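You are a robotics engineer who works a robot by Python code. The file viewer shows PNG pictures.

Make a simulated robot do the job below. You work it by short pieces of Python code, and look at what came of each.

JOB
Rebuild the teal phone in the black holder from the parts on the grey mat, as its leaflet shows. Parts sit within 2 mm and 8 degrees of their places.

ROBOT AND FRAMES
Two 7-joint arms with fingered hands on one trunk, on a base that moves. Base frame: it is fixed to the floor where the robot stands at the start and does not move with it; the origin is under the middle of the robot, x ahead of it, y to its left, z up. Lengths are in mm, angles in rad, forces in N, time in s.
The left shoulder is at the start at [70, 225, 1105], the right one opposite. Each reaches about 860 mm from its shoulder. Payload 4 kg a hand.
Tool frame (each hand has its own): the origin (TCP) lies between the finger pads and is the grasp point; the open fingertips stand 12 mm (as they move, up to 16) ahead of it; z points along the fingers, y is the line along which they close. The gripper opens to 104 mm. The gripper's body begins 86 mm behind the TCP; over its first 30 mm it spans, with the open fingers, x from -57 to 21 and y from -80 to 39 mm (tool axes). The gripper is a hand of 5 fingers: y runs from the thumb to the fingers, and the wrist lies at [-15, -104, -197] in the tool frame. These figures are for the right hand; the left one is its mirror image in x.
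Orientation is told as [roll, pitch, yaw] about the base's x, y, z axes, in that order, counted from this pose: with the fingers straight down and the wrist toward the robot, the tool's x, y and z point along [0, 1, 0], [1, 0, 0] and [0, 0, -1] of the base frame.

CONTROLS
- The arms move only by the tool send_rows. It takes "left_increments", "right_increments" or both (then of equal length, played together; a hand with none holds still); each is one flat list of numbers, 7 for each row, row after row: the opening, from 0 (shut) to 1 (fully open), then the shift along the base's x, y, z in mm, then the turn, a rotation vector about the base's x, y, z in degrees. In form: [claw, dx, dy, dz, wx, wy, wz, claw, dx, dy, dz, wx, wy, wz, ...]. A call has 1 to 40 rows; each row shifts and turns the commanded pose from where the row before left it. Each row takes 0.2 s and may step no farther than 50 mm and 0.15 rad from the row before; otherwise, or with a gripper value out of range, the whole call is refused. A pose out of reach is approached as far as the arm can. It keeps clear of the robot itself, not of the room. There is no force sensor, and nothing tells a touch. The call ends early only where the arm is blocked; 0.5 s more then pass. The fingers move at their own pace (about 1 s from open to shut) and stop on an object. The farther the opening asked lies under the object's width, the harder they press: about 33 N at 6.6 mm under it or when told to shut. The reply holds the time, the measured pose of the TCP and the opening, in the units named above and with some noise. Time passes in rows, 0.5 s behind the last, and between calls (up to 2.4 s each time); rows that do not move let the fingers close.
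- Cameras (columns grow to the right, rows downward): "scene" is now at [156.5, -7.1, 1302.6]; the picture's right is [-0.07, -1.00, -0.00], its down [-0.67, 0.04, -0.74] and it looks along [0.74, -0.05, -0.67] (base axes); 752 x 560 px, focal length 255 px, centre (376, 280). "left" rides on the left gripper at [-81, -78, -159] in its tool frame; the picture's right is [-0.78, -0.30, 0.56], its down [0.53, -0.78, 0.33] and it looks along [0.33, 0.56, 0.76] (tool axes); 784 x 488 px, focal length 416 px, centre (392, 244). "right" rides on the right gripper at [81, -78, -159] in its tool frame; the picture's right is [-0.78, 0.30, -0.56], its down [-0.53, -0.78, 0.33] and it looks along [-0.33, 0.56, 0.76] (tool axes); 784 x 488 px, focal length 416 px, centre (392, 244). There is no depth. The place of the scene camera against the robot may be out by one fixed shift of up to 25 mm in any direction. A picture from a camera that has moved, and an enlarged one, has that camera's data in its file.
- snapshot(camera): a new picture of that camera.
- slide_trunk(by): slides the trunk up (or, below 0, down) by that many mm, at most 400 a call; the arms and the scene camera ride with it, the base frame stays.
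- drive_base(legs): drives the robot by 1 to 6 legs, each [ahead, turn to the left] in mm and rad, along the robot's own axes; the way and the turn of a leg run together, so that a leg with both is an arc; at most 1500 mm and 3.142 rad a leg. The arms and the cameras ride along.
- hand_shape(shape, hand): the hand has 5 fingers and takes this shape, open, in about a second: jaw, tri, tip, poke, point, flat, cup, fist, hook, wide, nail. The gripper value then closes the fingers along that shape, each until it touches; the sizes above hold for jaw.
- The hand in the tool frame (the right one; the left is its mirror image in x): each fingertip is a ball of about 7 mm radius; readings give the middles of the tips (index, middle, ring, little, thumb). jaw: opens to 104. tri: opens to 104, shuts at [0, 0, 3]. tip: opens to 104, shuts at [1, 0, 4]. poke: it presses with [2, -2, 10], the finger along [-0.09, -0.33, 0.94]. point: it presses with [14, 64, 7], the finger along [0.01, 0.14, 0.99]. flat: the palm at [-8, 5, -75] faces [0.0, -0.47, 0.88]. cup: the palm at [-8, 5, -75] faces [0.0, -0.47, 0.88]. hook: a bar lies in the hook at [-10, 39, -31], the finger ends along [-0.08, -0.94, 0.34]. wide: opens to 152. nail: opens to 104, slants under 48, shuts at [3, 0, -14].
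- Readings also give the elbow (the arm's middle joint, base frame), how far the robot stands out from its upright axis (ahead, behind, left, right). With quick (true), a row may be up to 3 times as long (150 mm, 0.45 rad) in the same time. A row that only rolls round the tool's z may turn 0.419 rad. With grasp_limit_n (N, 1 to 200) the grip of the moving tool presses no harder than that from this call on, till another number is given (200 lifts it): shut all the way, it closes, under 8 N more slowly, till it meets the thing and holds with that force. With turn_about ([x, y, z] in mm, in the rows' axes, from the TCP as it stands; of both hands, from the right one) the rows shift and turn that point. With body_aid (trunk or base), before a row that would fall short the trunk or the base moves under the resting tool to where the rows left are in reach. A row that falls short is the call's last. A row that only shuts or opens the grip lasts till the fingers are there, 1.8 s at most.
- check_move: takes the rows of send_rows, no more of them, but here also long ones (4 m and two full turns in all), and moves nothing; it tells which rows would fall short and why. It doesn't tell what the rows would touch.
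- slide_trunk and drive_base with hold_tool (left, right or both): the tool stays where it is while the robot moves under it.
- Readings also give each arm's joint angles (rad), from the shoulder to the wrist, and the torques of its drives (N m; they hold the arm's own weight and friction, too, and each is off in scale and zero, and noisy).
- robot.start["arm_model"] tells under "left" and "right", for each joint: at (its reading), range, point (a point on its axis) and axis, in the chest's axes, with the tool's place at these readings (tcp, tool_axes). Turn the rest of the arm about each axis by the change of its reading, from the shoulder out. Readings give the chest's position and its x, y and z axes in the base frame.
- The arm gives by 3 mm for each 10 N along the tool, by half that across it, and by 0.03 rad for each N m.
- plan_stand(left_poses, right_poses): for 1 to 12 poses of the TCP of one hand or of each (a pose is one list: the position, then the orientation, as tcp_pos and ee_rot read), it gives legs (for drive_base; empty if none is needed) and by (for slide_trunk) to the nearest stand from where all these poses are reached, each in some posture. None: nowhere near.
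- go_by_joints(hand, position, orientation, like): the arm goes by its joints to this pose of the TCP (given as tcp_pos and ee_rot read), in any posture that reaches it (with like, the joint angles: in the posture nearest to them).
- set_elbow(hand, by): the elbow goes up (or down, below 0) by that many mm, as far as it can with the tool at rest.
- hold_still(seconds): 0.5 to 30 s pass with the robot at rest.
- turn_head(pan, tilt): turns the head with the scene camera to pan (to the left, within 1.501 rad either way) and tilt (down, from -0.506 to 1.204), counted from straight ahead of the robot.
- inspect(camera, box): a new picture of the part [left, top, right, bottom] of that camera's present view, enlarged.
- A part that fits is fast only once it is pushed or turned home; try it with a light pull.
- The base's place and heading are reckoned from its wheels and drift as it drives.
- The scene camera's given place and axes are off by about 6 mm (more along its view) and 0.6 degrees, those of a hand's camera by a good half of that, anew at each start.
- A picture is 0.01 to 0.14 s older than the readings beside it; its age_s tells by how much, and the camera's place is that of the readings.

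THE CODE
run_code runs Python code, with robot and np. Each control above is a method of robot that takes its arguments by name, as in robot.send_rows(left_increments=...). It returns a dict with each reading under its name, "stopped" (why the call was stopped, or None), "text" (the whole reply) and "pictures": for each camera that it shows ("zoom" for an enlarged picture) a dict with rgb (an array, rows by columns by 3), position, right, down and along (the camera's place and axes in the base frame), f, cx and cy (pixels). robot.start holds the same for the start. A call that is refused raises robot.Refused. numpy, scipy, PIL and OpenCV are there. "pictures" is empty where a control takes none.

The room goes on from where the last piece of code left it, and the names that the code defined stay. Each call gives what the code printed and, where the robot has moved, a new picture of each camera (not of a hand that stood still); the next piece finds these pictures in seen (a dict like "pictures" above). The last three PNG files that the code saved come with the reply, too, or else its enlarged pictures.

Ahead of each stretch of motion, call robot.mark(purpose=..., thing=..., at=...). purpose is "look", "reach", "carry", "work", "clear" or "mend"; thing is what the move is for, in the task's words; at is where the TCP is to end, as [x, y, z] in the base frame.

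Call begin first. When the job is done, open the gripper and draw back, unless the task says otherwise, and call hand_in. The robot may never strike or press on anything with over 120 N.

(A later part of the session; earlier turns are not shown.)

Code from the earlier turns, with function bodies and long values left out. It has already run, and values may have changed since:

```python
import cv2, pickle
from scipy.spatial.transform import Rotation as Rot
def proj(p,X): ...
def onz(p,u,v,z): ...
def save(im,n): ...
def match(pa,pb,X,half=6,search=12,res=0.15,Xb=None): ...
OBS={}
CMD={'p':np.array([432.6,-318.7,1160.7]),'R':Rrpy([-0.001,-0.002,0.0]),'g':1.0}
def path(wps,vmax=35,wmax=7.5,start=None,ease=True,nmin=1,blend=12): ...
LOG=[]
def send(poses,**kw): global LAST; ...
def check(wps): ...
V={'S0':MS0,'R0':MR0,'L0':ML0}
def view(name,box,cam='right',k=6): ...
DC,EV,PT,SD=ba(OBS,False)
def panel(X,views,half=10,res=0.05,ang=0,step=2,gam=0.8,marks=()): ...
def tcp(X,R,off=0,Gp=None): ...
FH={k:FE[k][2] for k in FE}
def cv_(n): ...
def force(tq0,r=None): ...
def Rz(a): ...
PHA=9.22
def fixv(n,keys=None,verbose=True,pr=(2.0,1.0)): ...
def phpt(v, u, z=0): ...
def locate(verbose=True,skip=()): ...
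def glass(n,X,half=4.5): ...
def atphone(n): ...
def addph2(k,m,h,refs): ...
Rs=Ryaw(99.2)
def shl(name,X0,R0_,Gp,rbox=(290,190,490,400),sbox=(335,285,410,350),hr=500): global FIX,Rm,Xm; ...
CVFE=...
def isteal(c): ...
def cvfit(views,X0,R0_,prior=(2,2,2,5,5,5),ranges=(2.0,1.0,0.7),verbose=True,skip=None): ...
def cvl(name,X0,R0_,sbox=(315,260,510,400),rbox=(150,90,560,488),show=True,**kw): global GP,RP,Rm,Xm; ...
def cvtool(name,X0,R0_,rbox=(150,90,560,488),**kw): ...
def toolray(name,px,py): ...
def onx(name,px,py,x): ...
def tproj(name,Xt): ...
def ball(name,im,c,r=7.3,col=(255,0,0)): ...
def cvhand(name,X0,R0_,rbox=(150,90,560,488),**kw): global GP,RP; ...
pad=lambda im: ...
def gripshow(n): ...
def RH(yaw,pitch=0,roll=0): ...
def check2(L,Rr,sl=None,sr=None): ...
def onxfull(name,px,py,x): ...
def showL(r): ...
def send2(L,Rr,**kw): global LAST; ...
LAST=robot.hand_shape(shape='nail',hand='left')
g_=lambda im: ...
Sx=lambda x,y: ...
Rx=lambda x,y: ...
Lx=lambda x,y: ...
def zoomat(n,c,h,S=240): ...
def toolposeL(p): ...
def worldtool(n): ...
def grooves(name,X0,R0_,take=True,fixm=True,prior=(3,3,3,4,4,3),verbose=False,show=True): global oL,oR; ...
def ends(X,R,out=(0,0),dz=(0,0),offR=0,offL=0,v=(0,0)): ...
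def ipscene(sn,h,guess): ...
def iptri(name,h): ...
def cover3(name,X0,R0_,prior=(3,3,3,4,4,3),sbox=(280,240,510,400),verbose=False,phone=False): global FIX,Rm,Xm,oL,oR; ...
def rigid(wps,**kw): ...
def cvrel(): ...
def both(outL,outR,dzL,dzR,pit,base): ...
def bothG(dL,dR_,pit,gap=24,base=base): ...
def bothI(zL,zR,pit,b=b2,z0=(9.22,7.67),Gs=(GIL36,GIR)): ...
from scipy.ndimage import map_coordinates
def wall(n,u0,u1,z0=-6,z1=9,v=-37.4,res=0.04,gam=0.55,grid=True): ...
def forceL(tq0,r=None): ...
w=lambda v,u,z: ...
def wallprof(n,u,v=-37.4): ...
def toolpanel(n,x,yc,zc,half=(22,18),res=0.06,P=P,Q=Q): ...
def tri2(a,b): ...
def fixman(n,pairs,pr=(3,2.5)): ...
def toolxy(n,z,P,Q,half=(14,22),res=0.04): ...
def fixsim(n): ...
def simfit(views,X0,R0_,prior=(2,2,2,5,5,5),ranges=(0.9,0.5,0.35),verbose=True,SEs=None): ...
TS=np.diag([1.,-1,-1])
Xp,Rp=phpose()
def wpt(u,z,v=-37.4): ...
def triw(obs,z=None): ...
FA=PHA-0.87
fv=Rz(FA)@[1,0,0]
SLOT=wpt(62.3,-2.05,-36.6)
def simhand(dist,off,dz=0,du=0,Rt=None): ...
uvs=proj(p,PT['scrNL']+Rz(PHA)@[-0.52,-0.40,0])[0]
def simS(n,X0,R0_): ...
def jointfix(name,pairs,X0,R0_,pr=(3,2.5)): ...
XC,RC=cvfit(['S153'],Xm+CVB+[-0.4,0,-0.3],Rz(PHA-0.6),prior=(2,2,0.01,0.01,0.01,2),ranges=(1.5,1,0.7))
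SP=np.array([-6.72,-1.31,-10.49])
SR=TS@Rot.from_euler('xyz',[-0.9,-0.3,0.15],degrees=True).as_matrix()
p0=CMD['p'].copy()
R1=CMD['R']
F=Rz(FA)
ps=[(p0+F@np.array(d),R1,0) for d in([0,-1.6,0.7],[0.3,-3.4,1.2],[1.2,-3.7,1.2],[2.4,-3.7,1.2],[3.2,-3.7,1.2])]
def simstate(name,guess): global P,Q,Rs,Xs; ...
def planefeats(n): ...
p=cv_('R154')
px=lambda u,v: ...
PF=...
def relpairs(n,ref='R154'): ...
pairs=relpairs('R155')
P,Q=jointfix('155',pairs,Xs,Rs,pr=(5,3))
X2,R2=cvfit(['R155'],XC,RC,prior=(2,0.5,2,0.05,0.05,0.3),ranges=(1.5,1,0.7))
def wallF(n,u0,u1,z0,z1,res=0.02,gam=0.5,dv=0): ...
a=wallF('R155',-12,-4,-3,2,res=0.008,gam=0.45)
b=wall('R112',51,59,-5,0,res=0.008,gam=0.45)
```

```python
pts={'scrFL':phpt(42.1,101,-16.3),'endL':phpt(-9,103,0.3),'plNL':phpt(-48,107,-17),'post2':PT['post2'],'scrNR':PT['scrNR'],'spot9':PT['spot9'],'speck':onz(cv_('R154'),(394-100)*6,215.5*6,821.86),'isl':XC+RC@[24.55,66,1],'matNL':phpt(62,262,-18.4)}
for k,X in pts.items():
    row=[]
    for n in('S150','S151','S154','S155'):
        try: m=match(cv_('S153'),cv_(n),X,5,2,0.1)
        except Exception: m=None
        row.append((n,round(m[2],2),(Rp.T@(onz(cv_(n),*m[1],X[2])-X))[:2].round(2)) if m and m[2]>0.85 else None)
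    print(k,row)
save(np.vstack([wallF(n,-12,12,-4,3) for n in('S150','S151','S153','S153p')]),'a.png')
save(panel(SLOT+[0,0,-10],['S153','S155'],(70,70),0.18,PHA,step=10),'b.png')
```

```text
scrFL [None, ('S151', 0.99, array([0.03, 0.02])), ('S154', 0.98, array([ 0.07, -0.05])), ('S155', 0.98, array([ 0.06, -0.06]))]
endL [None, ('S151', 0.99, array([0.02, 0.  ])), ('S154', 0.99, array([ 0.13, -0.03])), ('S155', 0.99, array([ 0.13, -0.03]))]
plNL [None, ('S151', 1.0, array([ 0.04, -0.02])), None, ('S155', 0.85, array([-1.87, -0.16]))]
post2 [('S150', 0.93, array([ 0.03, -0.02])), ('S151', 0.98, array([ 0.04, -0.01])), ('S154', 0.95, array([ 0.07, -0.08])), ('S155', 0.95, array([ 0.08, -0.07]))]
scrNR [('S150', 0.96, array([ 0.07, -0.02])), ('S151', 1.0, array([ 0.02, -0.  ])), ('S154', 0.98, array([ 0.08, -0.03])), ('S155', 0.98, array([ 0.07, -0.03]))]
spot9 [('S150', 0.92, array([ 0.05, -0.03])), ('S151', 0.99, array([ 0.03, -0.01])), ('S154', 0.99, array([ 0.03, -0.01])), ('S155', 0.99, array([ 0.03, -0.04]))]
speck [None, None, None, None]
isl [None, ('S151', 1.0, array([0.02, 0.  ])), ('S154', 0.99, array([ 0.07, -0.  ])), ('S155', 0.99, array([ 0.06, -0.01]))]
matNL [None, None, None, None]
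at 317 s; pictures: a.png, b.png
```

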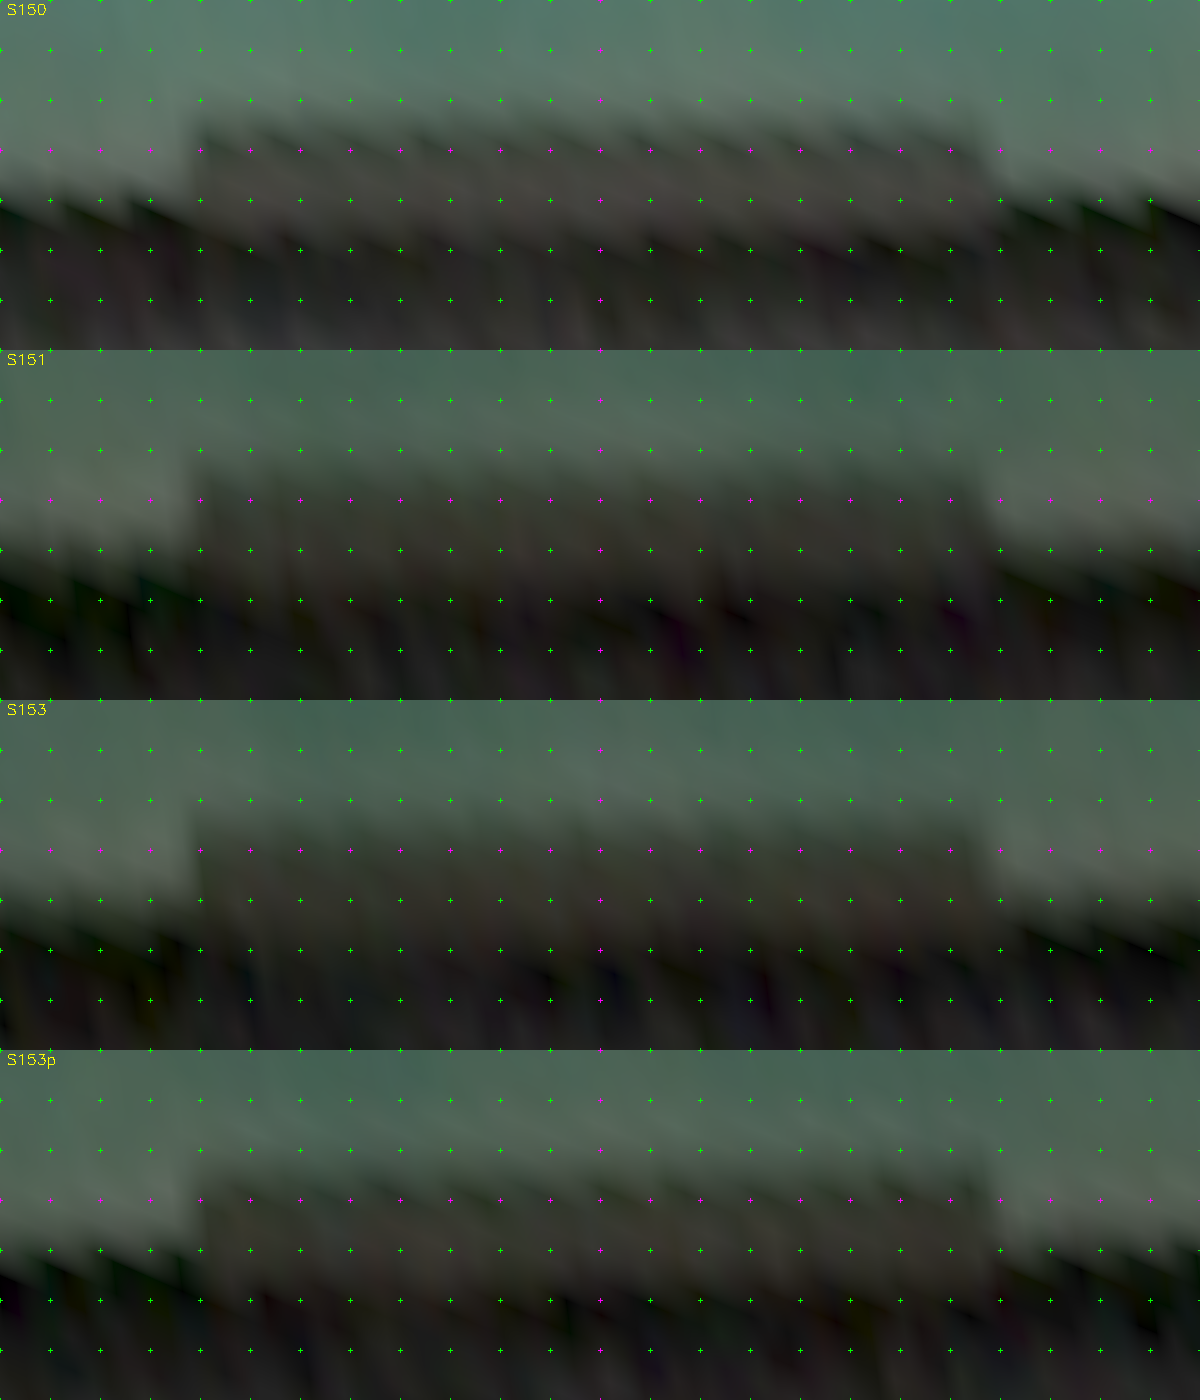

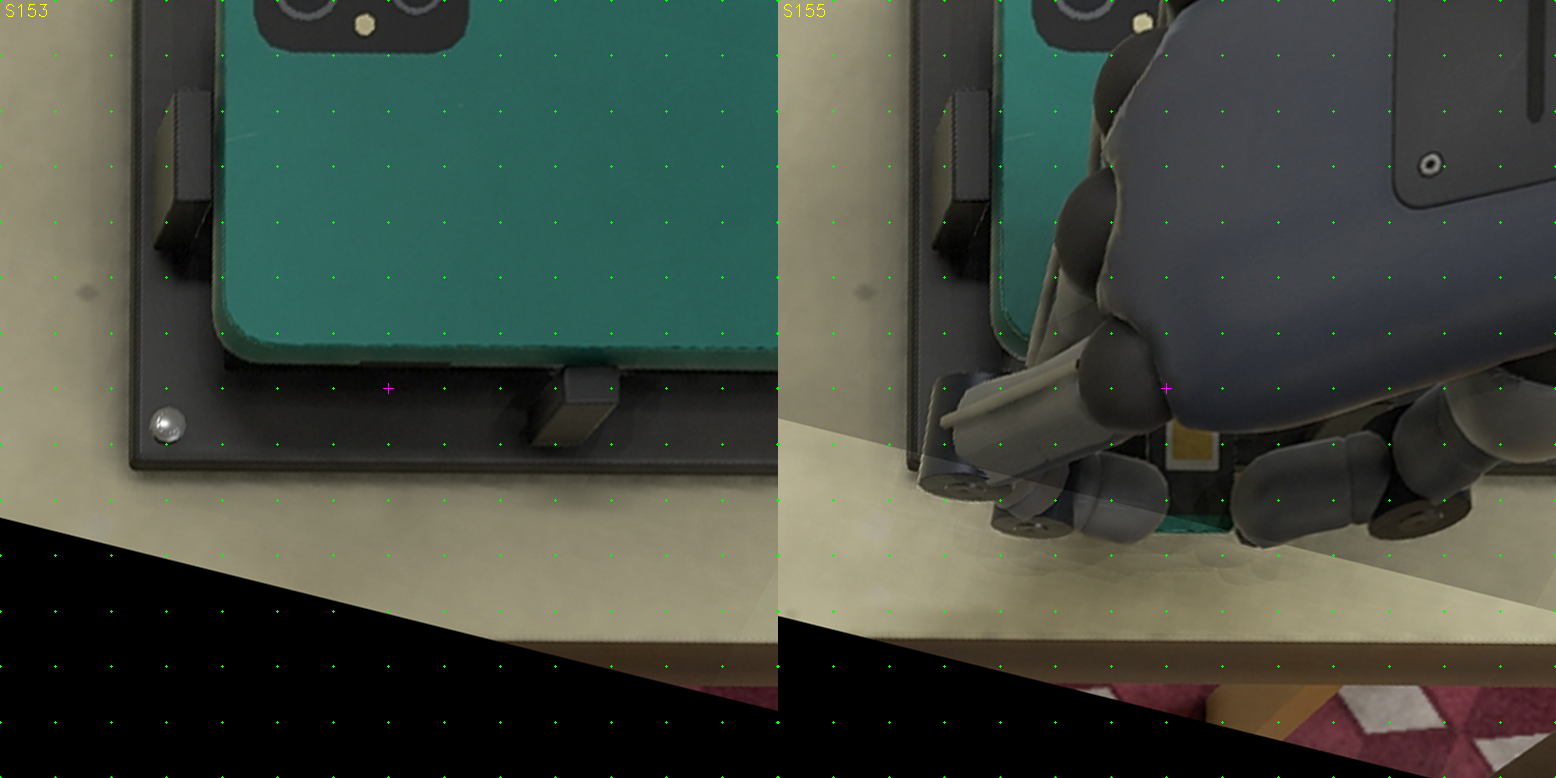

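```python
SLOT0=SLOT.copy(); SLOT=SLOT0+Rz(FA)@np.array([-0.31,0.36,1.3-0.15])
p0=CMD['p'].copy(); R1=CMD['R']; F=Rz(FA)
ps=[(p0+F@np.array(d),R1,0) for d in([0,0.9,0.35],[0.2,1.6,0.6])]
robot.mark(purpose="carry",thing="SIM tray to its slot",at=[float(x) for x in ps[-1][0]])
send(ps)
def simstate(name):
    global P,Q,Xs,Rs,SP,SR
    n='R'+name; view(n,[100,0,620,488]); view('S'+name,[345,300,510,410],'scene'); fixv('S'+name,None,False,pr=(1,0.5))
    EV.pop(n,None); P,Q=worldtool(n); X,R=simfit([n],P+Q@SP,Q@SR,prior=(2,2,0.01,0.01,0.01,1),verbose=False); print('in tool',Q.T@(X-P),np.degrees(Rot.from_matrix(TS@Q.T@R).as_euler('xyz')))
    EV[n]=EV['R155'].copy(); pairs=relpairs(n); P,Q=worldtool(n); X,R=P+Q@SP,Q@SR
    P,Q=jointfix(name,pairs,X,R,pr=(5,3)); Xs,Rs=P+Q@SP,Q@SR
    m=match(cv_('S155'),cv_('S'+name),XC+RC@[24.55,66,1],5,2,0.1); print('phone moved (scene)',m and (round(m[2],2),F.T@(onz(cv_('S'+name),*m[1],XC[2]+1)-(XC+RC@[24.55,66,1]))))
    save(np.vstack([wallF(n,-12,12,-5,3),wallF('S153',-12,12,-3,2)]),'a.png')
    save(panel(SLOT-10*fv,[n,'S'+name],(20,13),0.04,FA,step=2,gam=0.55),'b.png')
simstate('156')
```

```text
t 317.7 tcp [361.5, -118.6, 835.5] err [ 0.85  3.3  -0.74] rpy [-0.17  0.97 98.49] gap 10.6 tips [  2.9  11.4 -13.9] [  3.3 -14.1 -15.1] stop None
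   q [1.621, 0.998, -1.885, 2.196, 1.836, -0.812, -0.712] tq [12.63, -1.29, 5.71, 2.03, 0.25, 0.26, -0.08] elbow [264.6, -490.3, 1109.3] chest [-0.7, 0.0, 1104.9]
in tool [ -6.72  -1.31 -10.49] [-0.9  -0.3   0.01]
R156 [ 0.49  2.09 -0.45  0.12 -0.08  0.62] res [ 0.21 -0.62  0.64  0.49 -4.54  2.74  0.21 -0.35  0.49 -0.42  0.15 -0.17  0.29 -0.3  -0.25 -0.05 -0.14  0.02 -0.16 -0.1  -0.06 -0.44 -0.29  0.12 -0.11  0.18
 -0.16  0.91] sd [0.19 0.15 0.24 0.07 0.09 0.08]
tip (v,u,z) [-0.9  -0.24  0.23] rpy [-0.03  0.14 -0.14]
phone moved (scene) (1.0, array([ 0.01, -0.  ,  0.  ]))
at 318 s; pictures: scene, a.png, b.png
```

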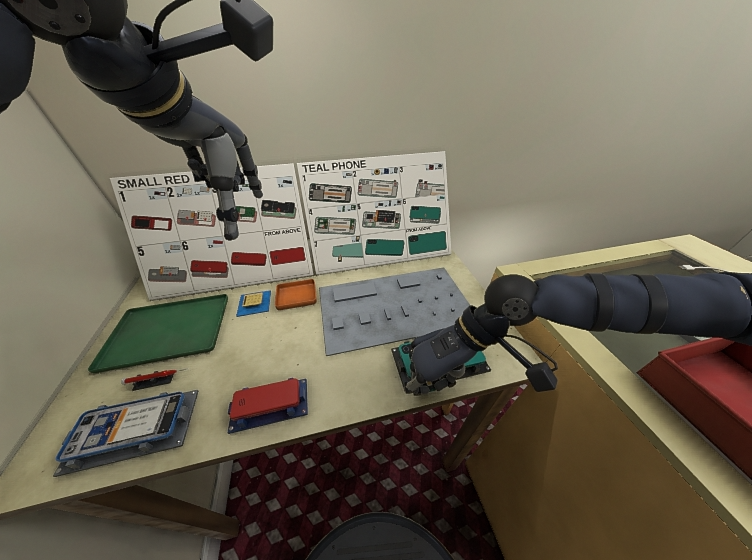

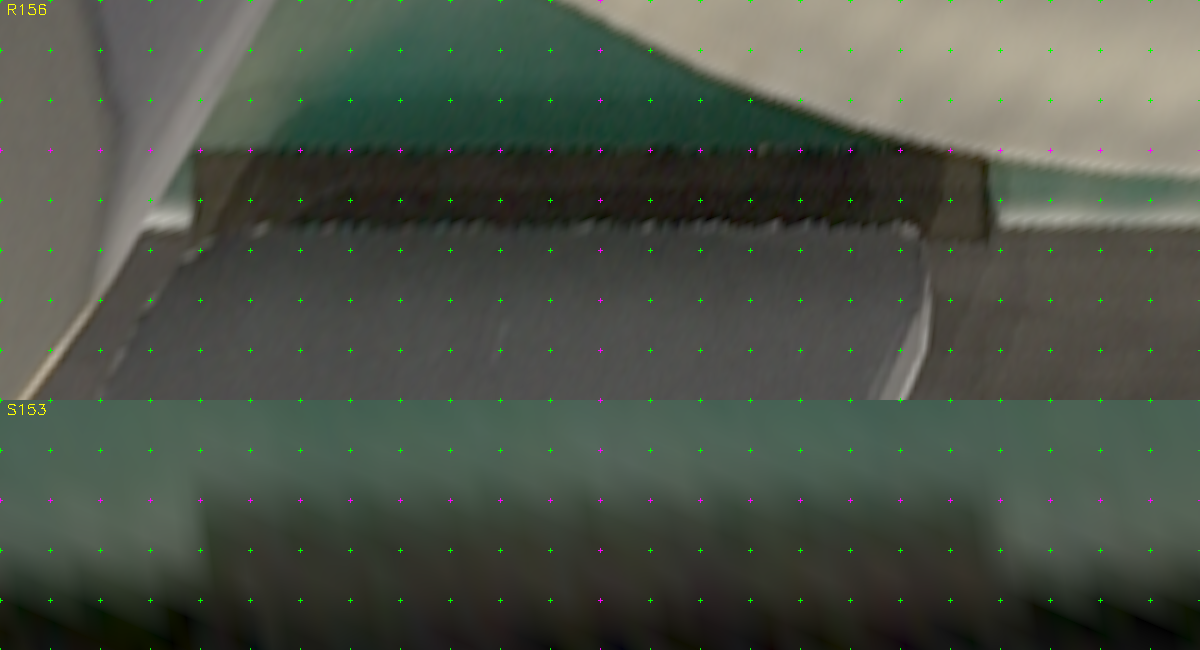

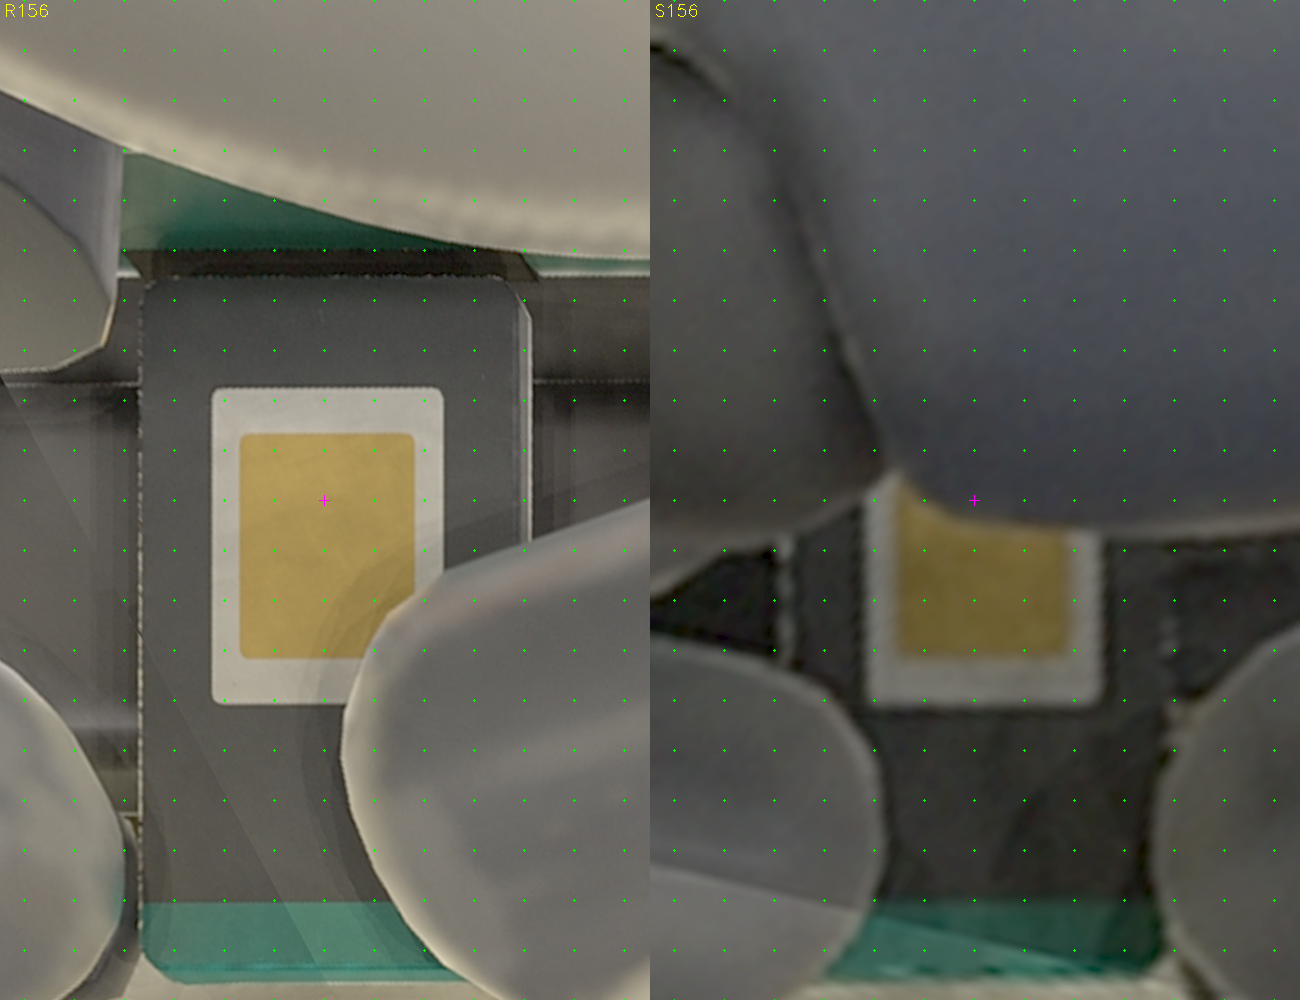

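```python
tqS=np.array(LAST['right_joint torques'])
SLOT=SLOT+F@np.array([-0.03,0.08,-0.05])
p0=CMD['p'].copy()
ps=[(p0+F@np.array(d),R1,0) for d in([0.4,0.25,-0.2],[1.1,0.25,-0.2],[1.9,0.25,-0.15],[2.6,0.25,-0.15],[3.2,0.25,-0.15])]
robot.mark(purpose="work",thing="slide the SIM tray into its slot",at=[float(x) for x in ps[-1][0]])
send(ps); print('F',F.T@force(tqS))
simstate('157')
```

```text
t 318.8 tcp [362.4, -119.5, 834.5] err [-1.38  1.67 -1.59] rpy [-0.17  0.97 98.49] gap 10.6 tips [  2.9  11.4 -13.9] [  3.3 -14.1 -15.1] stop None
   q [1.62, 0.995, -1.881, 2.187, 1.841, -0.813, -0.717] tq [11.93, -0.23, 5.9, 1.52, 0.3, 0.31, -0.15] elbow [261.8, -490.9, 1108.7] chest [-0.7, 0.0, 1104.9]
F [-0.27  0.23 -0.22]
in tool [ -6.72  -1.31 -10.49] [-0.9  -0.3   0.01]
R157 [ 2.84  0.13 -2.38  0.27 -0.39  0.53] res [-0.05 -0.67  0.41  0.6  -5.77  3.34 -0.02 -0.05  0.34 -0.66  0.23  0.    0.32 -0.05 -0.39  0.07  0.26 -0.12 -0.12 -0.39 -0.92  1.2   0.07 -0.27  0.38 -0.32
  1.13  0.18] sd [0.21 0.16 0.25 0.09 0.11 0.11]
tip (v,u,z) [ 1.7  -0.3   0.06] rpy [-0.03  0.14 -0.1 ]
phone moved (scene) (1.0, array([-0.  , -0.01,  0.  ]))
at 319 s; pictures: scene, a.png, b.png
```

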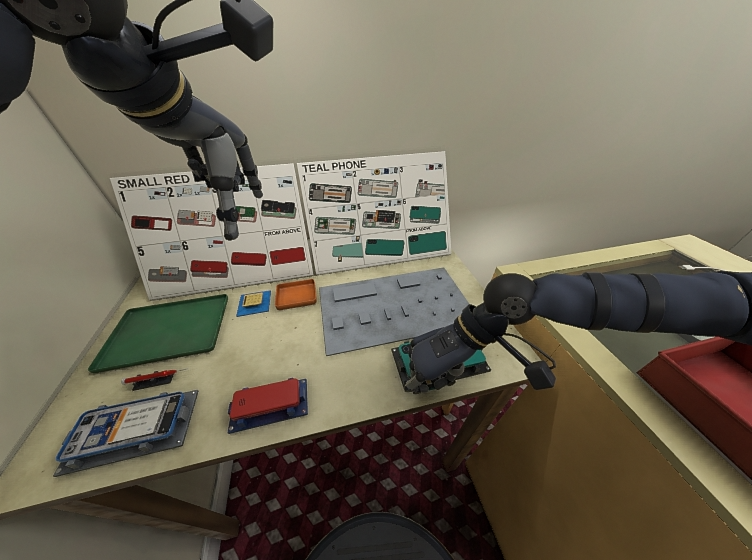

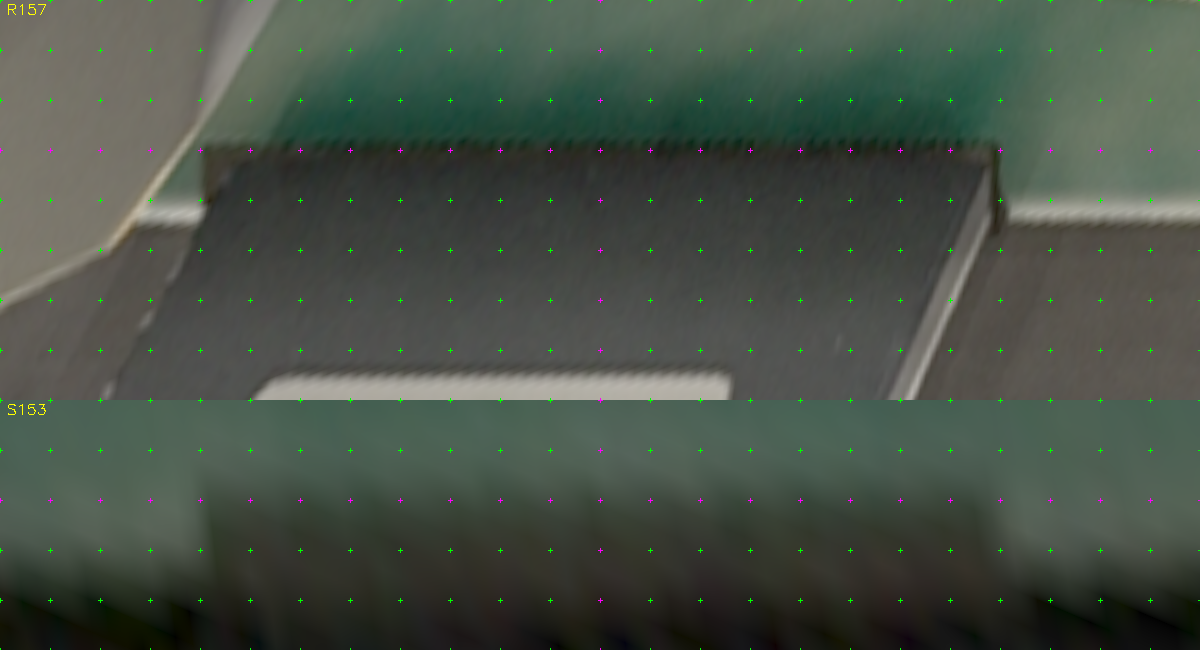

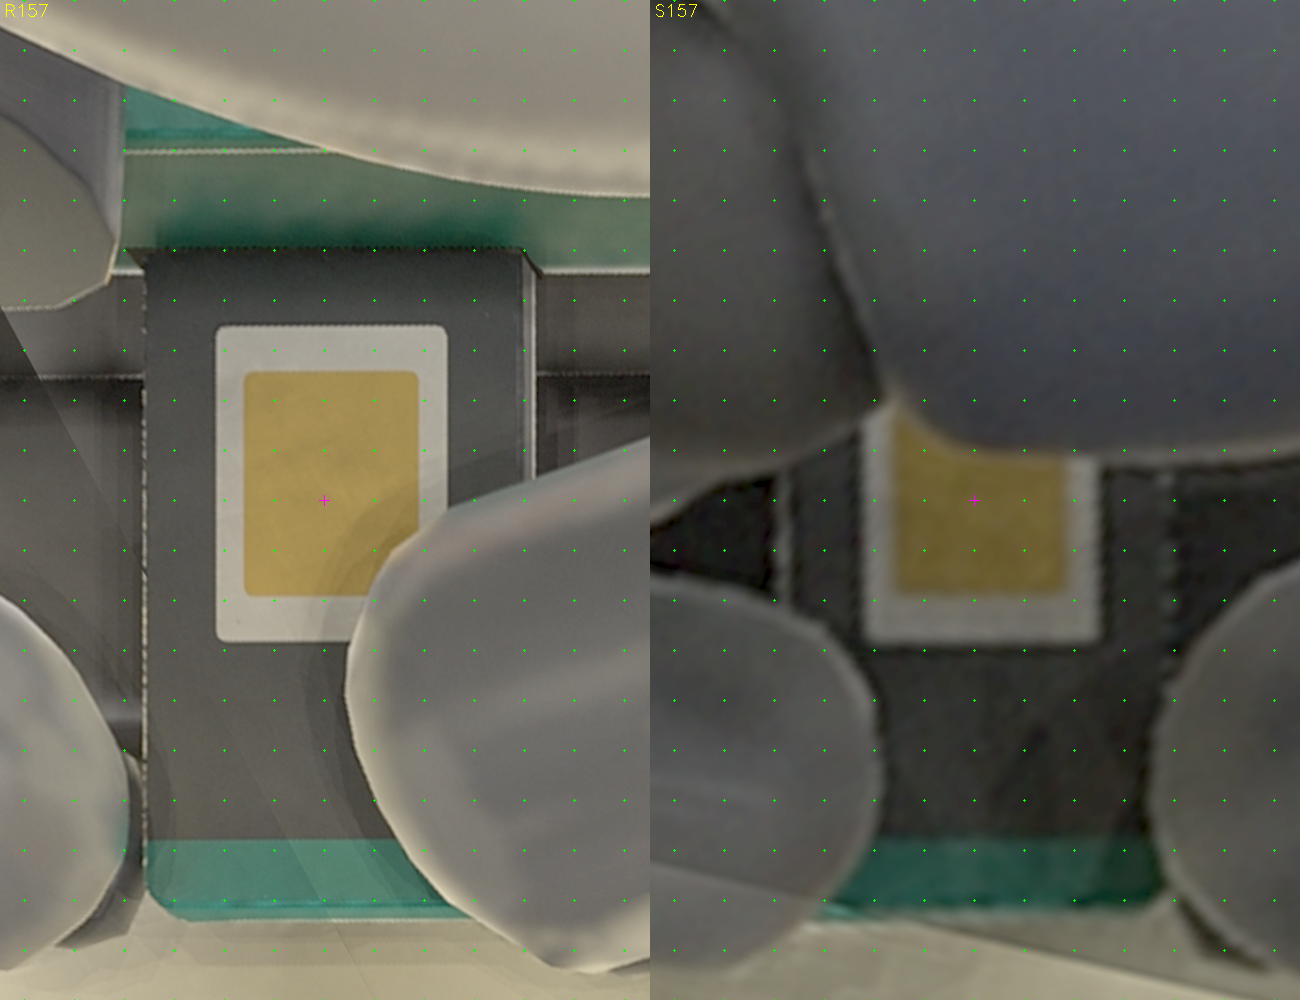

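```python
p0=CMD['p'].copy()
ps=[(p0+F@np.array(d),R1,0) for d in([1.3,0.1,0],[3.0,0.2,0],[4.7,0.25,0],[6.0,0.25,0],[6.6,0.25,0])]
robot.mark(purpose="work",thing="slide the SIM tray into its slot",at=[float(x) for x in ps[-1][0]])
send(ps); print('F',F.T@force(tqS))
PF=[f for i,f in enumerate(PF) if i!=2]
simstate('158')
```

```text
t 320.1 tcp [370.1, -118.1, 836.5] err [-0.16  1.81  0.41] rpy [-0.17  0.97 98.49] gap 10.6 tips [  2.9  11.4 -13.9] [  3.3 -14.1 -15.1] stop None
   q [1.614, 0.979, -1.873, 2.162, 1.854, -0.819, -0.73] tq [12.05, -0.92, 5.92, 1.44, 0.27, 0.42, -0.07] elbow [269.3, -486.1, 1110.6] chest [-0.7, 0.0, 1104.9]
F [-0.54 -0.51  0.21]
in tool [ -6.83  -1.31 -10.49] [-0.9  -0.3   0.48]
R158 [ 0.54  0.03 -1.1   0.46 -0.61 -0.13] res [-0.46 -0.09  0.06  0.09  0.3  -0.05 -0.02  0.15 -0.07  0.03 -0.05 -0.15  0.41  0.77 -1.35 -0.02 -0.3  -0.33  0.32 -0.17  0.6   1.06] sd [0.21 0.19 0.26 0.1  0.09 0.09]
tip (v,u,z) [8.63 0.18 0.36] rpy [-0.03  0.12 -0.11]
phone moved (scene) (0.73, array([-0.02, -0.02,  0.  ]))
at 320 s; pictures: scene, right, a.png, b.png
```

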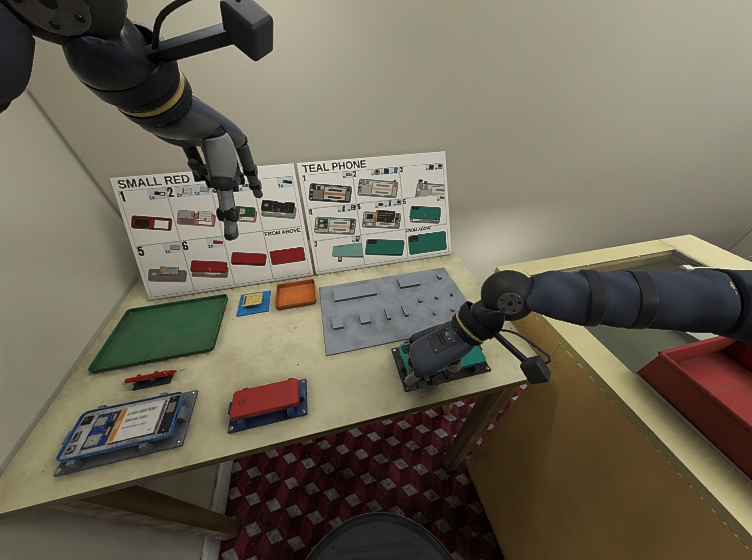

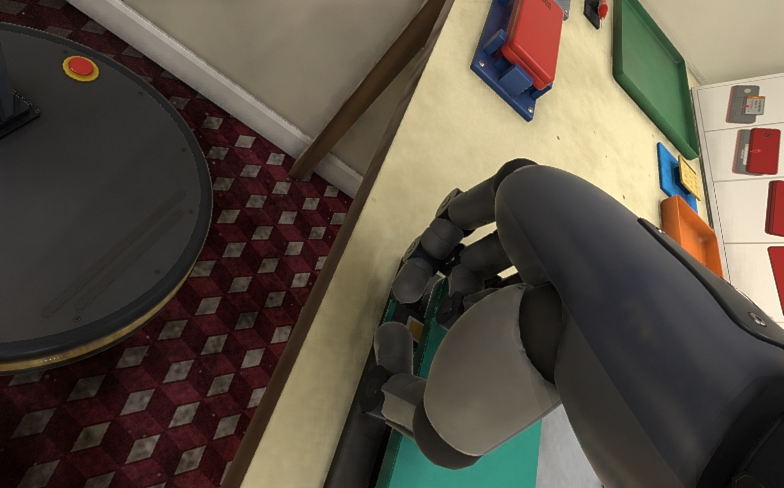

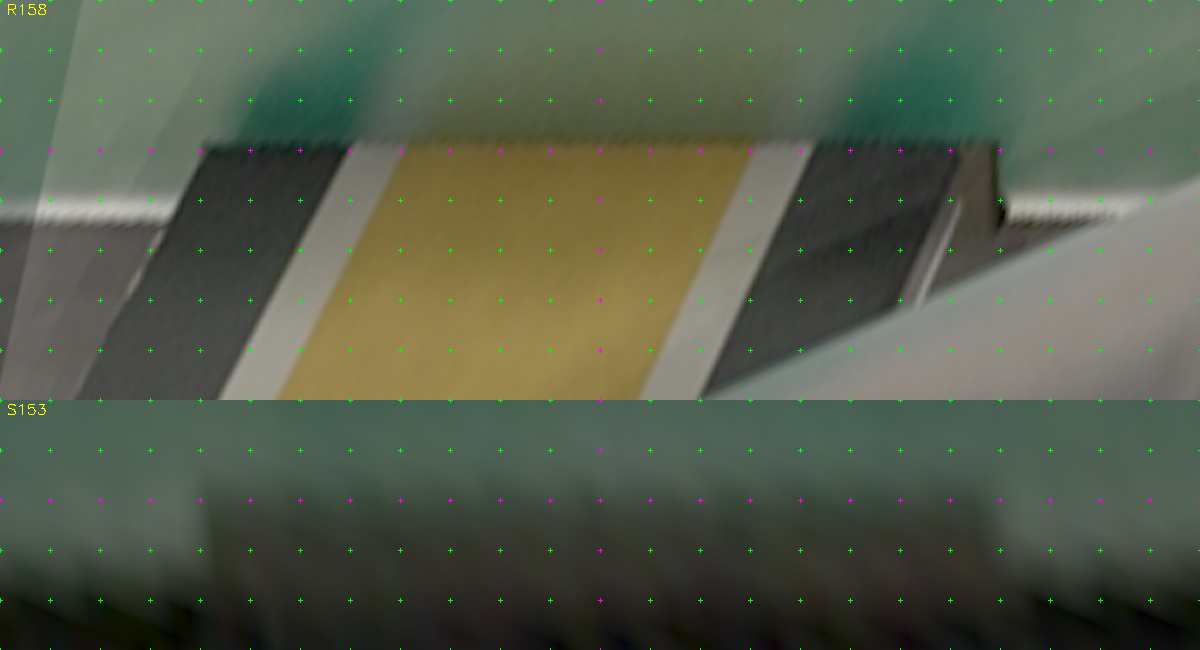

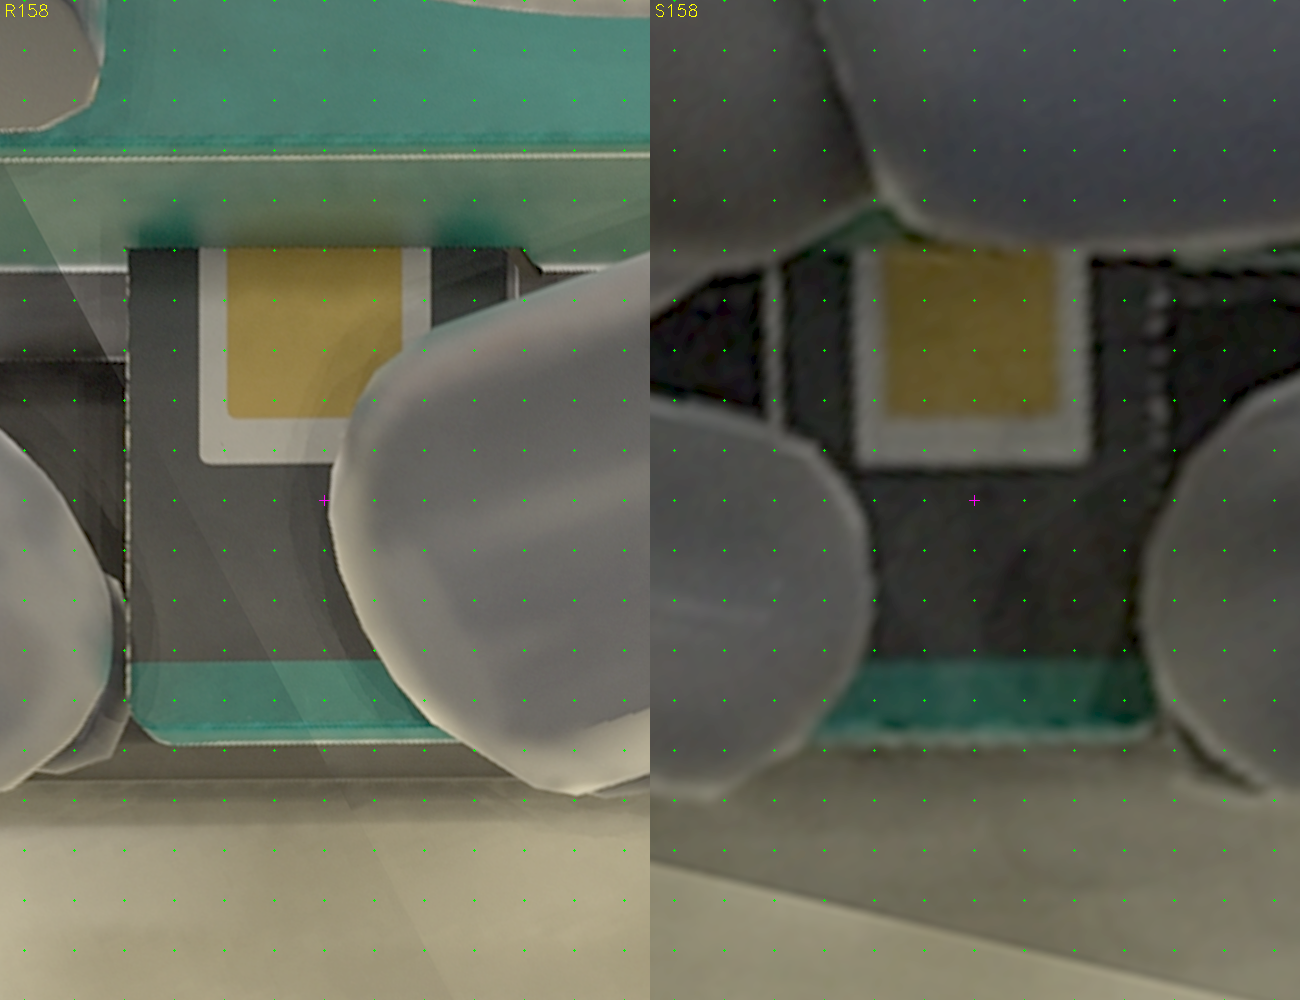

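```python
rows=[(r['right_finger_gap'],r['right_fingertips'][0],r['right_fingertips'][4]) for c,r in LOG if r.get('right_shape')=='nail' and 36<c['g']*104<43]
print(np.mean([r[0] for r in rows]),np.mean([r[1] for r in rows],0),np.mean([r[2] for r in rows],0),len(rows))
B40=np.mean([r[1] for r in rows],0)+[0,(40-np.mean([r[0] for r in rows]))/2+0.3,0]; print(B40)
OFF=P+Q@SP-(CMD['p']+CMD['R']@SP); print(OFF)
RPU=RH(FA+90+7,18); g40=40/104
def ball(v,u,z,R=RPU,off=None): return tcp(SLOT+F@np.array([v,u,z],float),R,OFF if off is None else off,B40)
p0=CMD['p'].copy()
ps=[(p0,R1,22/104)]+path([(p0+F@[-7,0,0.5],R1,22/104),(ball(-31,16,0.5,RH(FA+94,11)),RH(FA+94,11),g40),(ball(-31,0,-1.2),RPU,g40),(ball(-29.5,0,-1.2),RPU,g40)],vmax=9,wmax=5,blend=3)
ps=[(p,R,22/104 if i<3 else g40) for i,(p,R,g) in enumerate(ps)]
print(len(ps),check(ps))
for p,R,g in ps:
    b=B40-[0,(g40-g)*52,0]; print(F.T@(p+R@b+OFF-SLOT),F.T@(p+R@[2.5,-g*52-8,-15]+OFF-SLOT),round(g*104))
```

```text
40.41764705882354 [  1.41  26.88 -13.98] [  2.   -27.72 -15.25] 17
[  1.41  26.97 -13.98]
[ 0.29  3.2  -1.86]
8 every row is in reach
right fingertips at the last pose, as now bent (base frame): [[355.0, -136.0, 848.0], [366.0, -134.0, 894.0], [383.0, -130.0, 901.0], [393.0, -126.0, 906.0], [362.0, -160.0, 857.0]]
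[-13.32  19.58   3.53] [-14.61 -17.36   5.12] 22
[-15.71  19.58   3.7 ] [-17.   -17.36   5.29] 22
[-21.53  18.04   3.82] [-22.48 -18.87   6.23] 22
[-26.2   21.73   2.05] [-25.33 -32.77   9.28] 40
[-30.47  16.03   0.58] [-27.87 -37.71  11.92] 40
[-31.     8.24  -0.32] [-27.05 -44.61  14.36] 40
[-30.8    1.52  -1.07] [-25.77 -50.4   16.35] 40
[-29.5   0.   -1.2] [-24.25 -51.71  16.76] 40
at 320 s; pictures: scene
```

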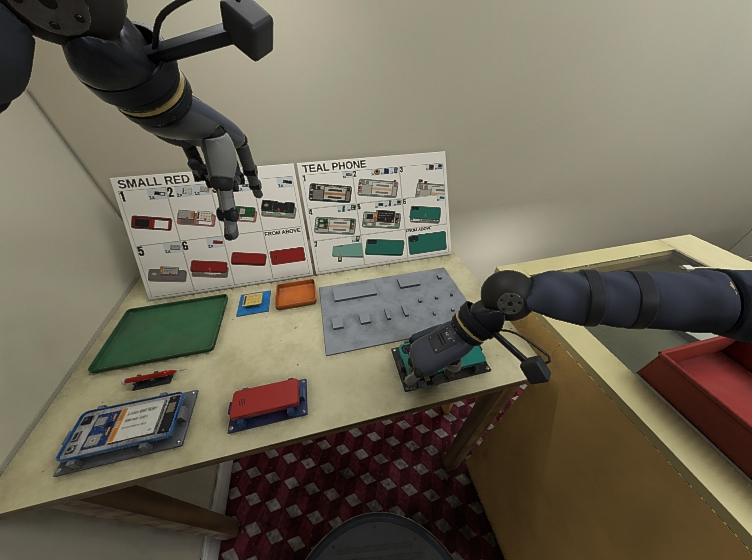

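```python
robot.mark(purpose="reach",thing="SIM tray's end, to push it home",at=[float(x) for x in ps[-1][0]])
send(ps,grasp_limit_n=30)
view('R159',[100,0,620,488]); view('S159',[345,300,510,410],'scene'); fixv('S159',None,True,pr=(1,0.5))
fixv('R159',None,True,pr=(3,2.5)); P,Q=worldtool('R159')
print('ball',F.T@(P+Q@B40-SLOT),'off',P+Q@B40-(CMD['p']+CMD['R']@B40))
save(panel(SLOT-15*fv,['R159','S159'],(26,20),0.05,FA,step=2,gam=0.55),'a.png')
```

```text
t 322.6 tcp [362.4, -149.2, 839.1] err [-0.23  3.22 -0.99] rpy [ -0.17  18.05 105.37] gap 40.6 tips [  1.3  26.4 -14. ] [  2.2 -27.5 -14.8] stop None
   q [1.763, 0.883, -1.948, 2.213, 1.721, -1.035, -0.602] tq [12.8, -1.9, 5.41, 0.56, 0.13, 0.13, -0.13] elbow [289.7, -468.2, 1137.5] chest [0.5, 0.1, 1103.1]
S159 marks ['spot6', 'spot8', 'spot9', 'scrNR'] x [-0.03  0.01  0.43 -0.1  -0.01 -0.19] rms 0.23
R159 no marks
ball [-27.93  -1.18  -1.18] off [ 2.03  2.27 -1.84]
at 323 s; pictures: scene, right, a.png
```

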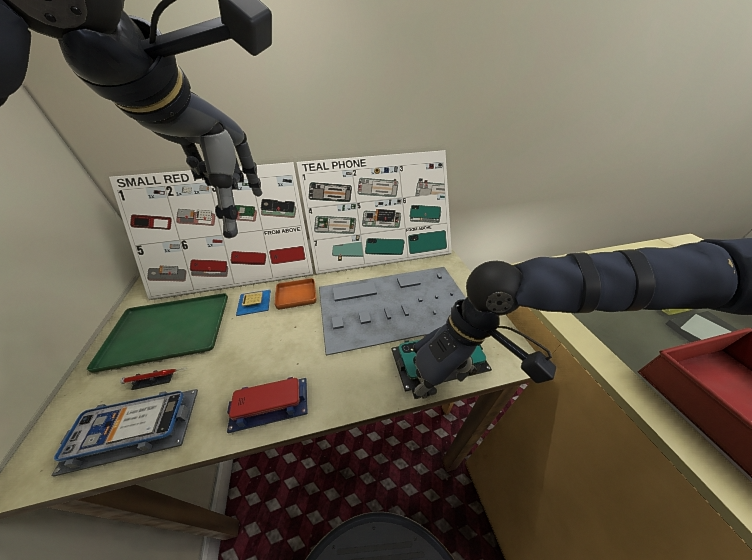

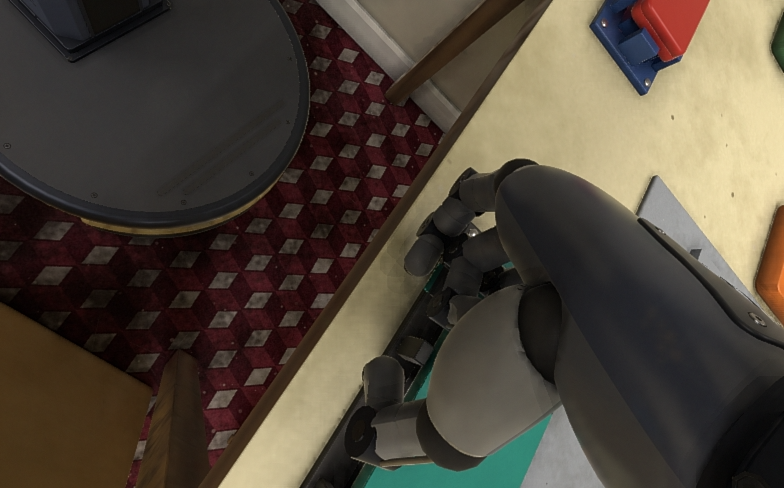

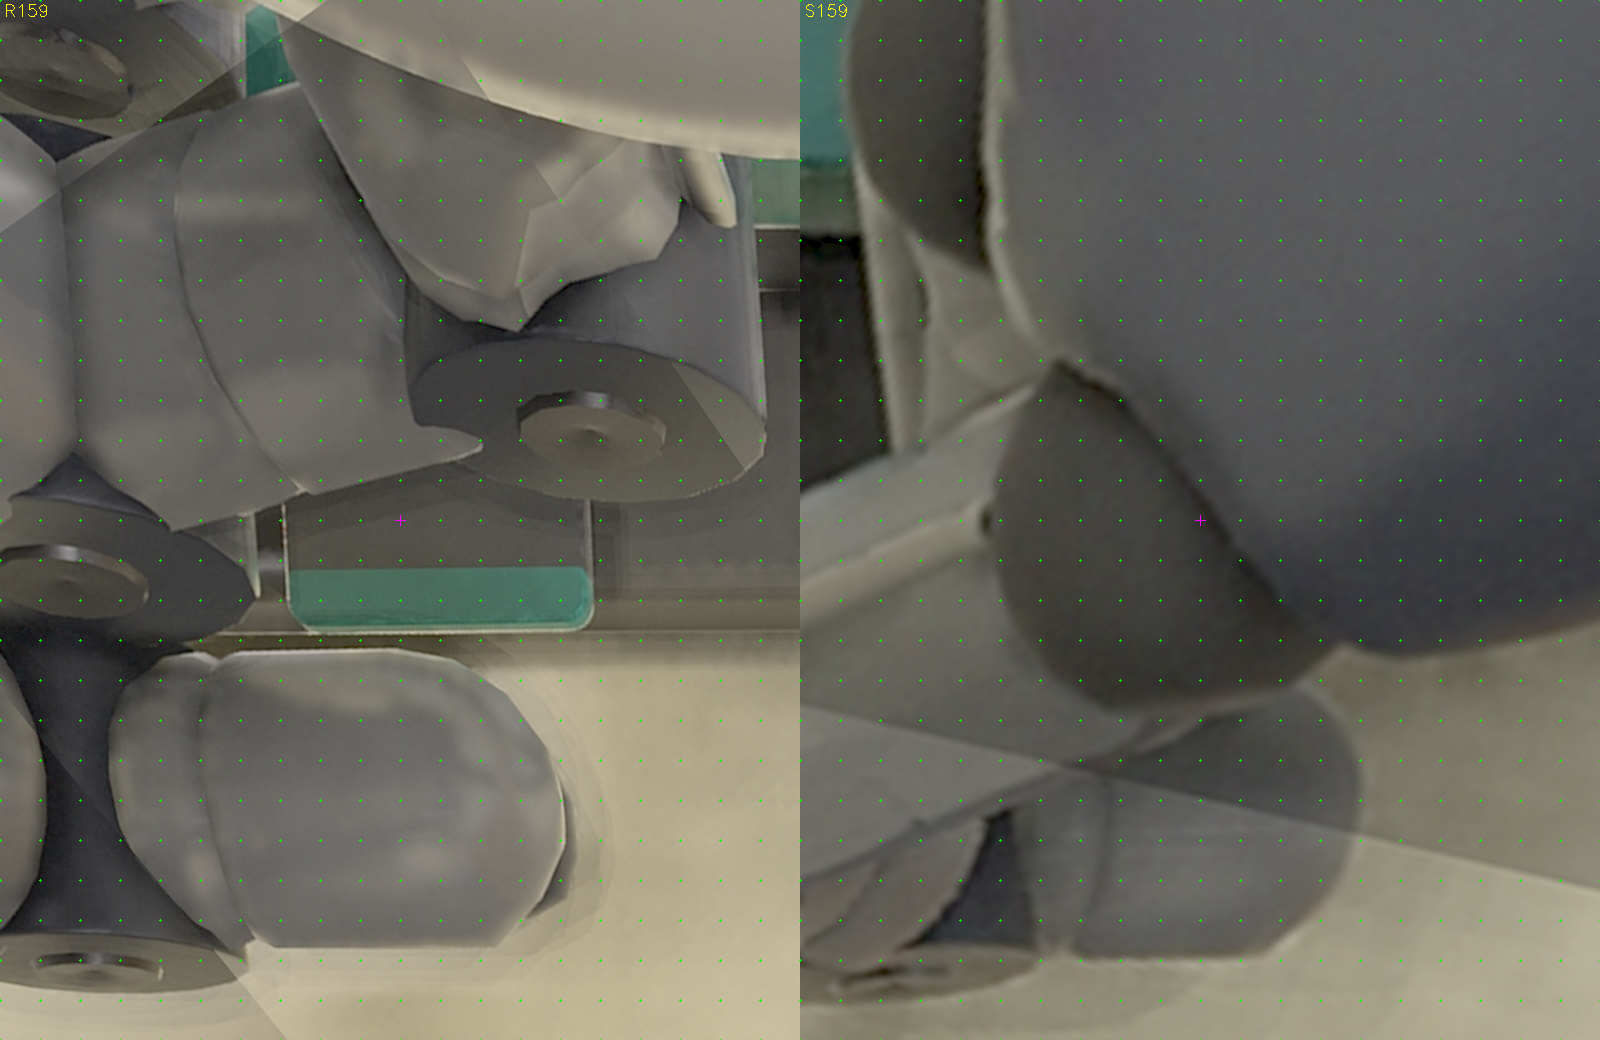

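```python
tqS=np.array(LAST['right_joint torques'])
p0=CMD['p'].copy(); R1=CMD['R']
ps=[(p0+F@np.array(d),R1,g40) for d in([1.5,0.1,0],[4,0.3,0.1],[7,0.5,0.2],[9.7,0.7,0.3],[11,0.8,0.3])]
robot.mark(purpose="work",thing="push the SIM tray home",at=[float(x) for x in ps[-1][0]])
send(ps); print('F',F.T@force(tqS))
def pushstate(name):
    global P,Q
    n='R'+name; view(n,[100,0,780,488]); view('S'+name,[345,300,510,410],'scene'); fixv('S'+name,None,False,pr=(1,0.5))
    fixv(n,None,True,pr=(3,2.5)); P,Q=worldtool(n)
    print('ball',F.T@(P+Q@B40-SLOT),'off',P+Q@B40-(CMD['p']+CMD['R']@B40))
    save(panel(SLOT-8*fv,[n,'S'+name],(22,20),0.05,FA,step=2,gam=0.55),'a.png')
pushstate('160')
```

```text
t 324.0 tcp [374.7, -148.4, 838.3] err [ 1.33  1.55 -2.09] rpy [  0.06  18.05 105.37] gap 40.6 tips [  1.3  26.4 -14. ] [  2.2 -27.5 -14.8] stop None
   q [1.752, 0.864, -1.939, 2.175, 1.735, -1.038, -0.623] tq [12.63, -1.67, 5.75, 1.11, 0.17, 0.13, -0.18] elbow [294.8, -464.4, 1137.1] chest [0.5, -0.0, 1103.1]
F [ 0.18 -0.06 -0.86]
R160 marks ['spot6', 'spot7', 'spotA', 'spotB', 'spotC', 'spotD'] x [-0.41 -1.13  0.61  0.27 -0.24  0.16] rms 0.13
ball [-18.21  -0.04  -1.61] off [ 0.71  2.41 -2.57]
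at 324 s; pictures: scene, right, a.png
```

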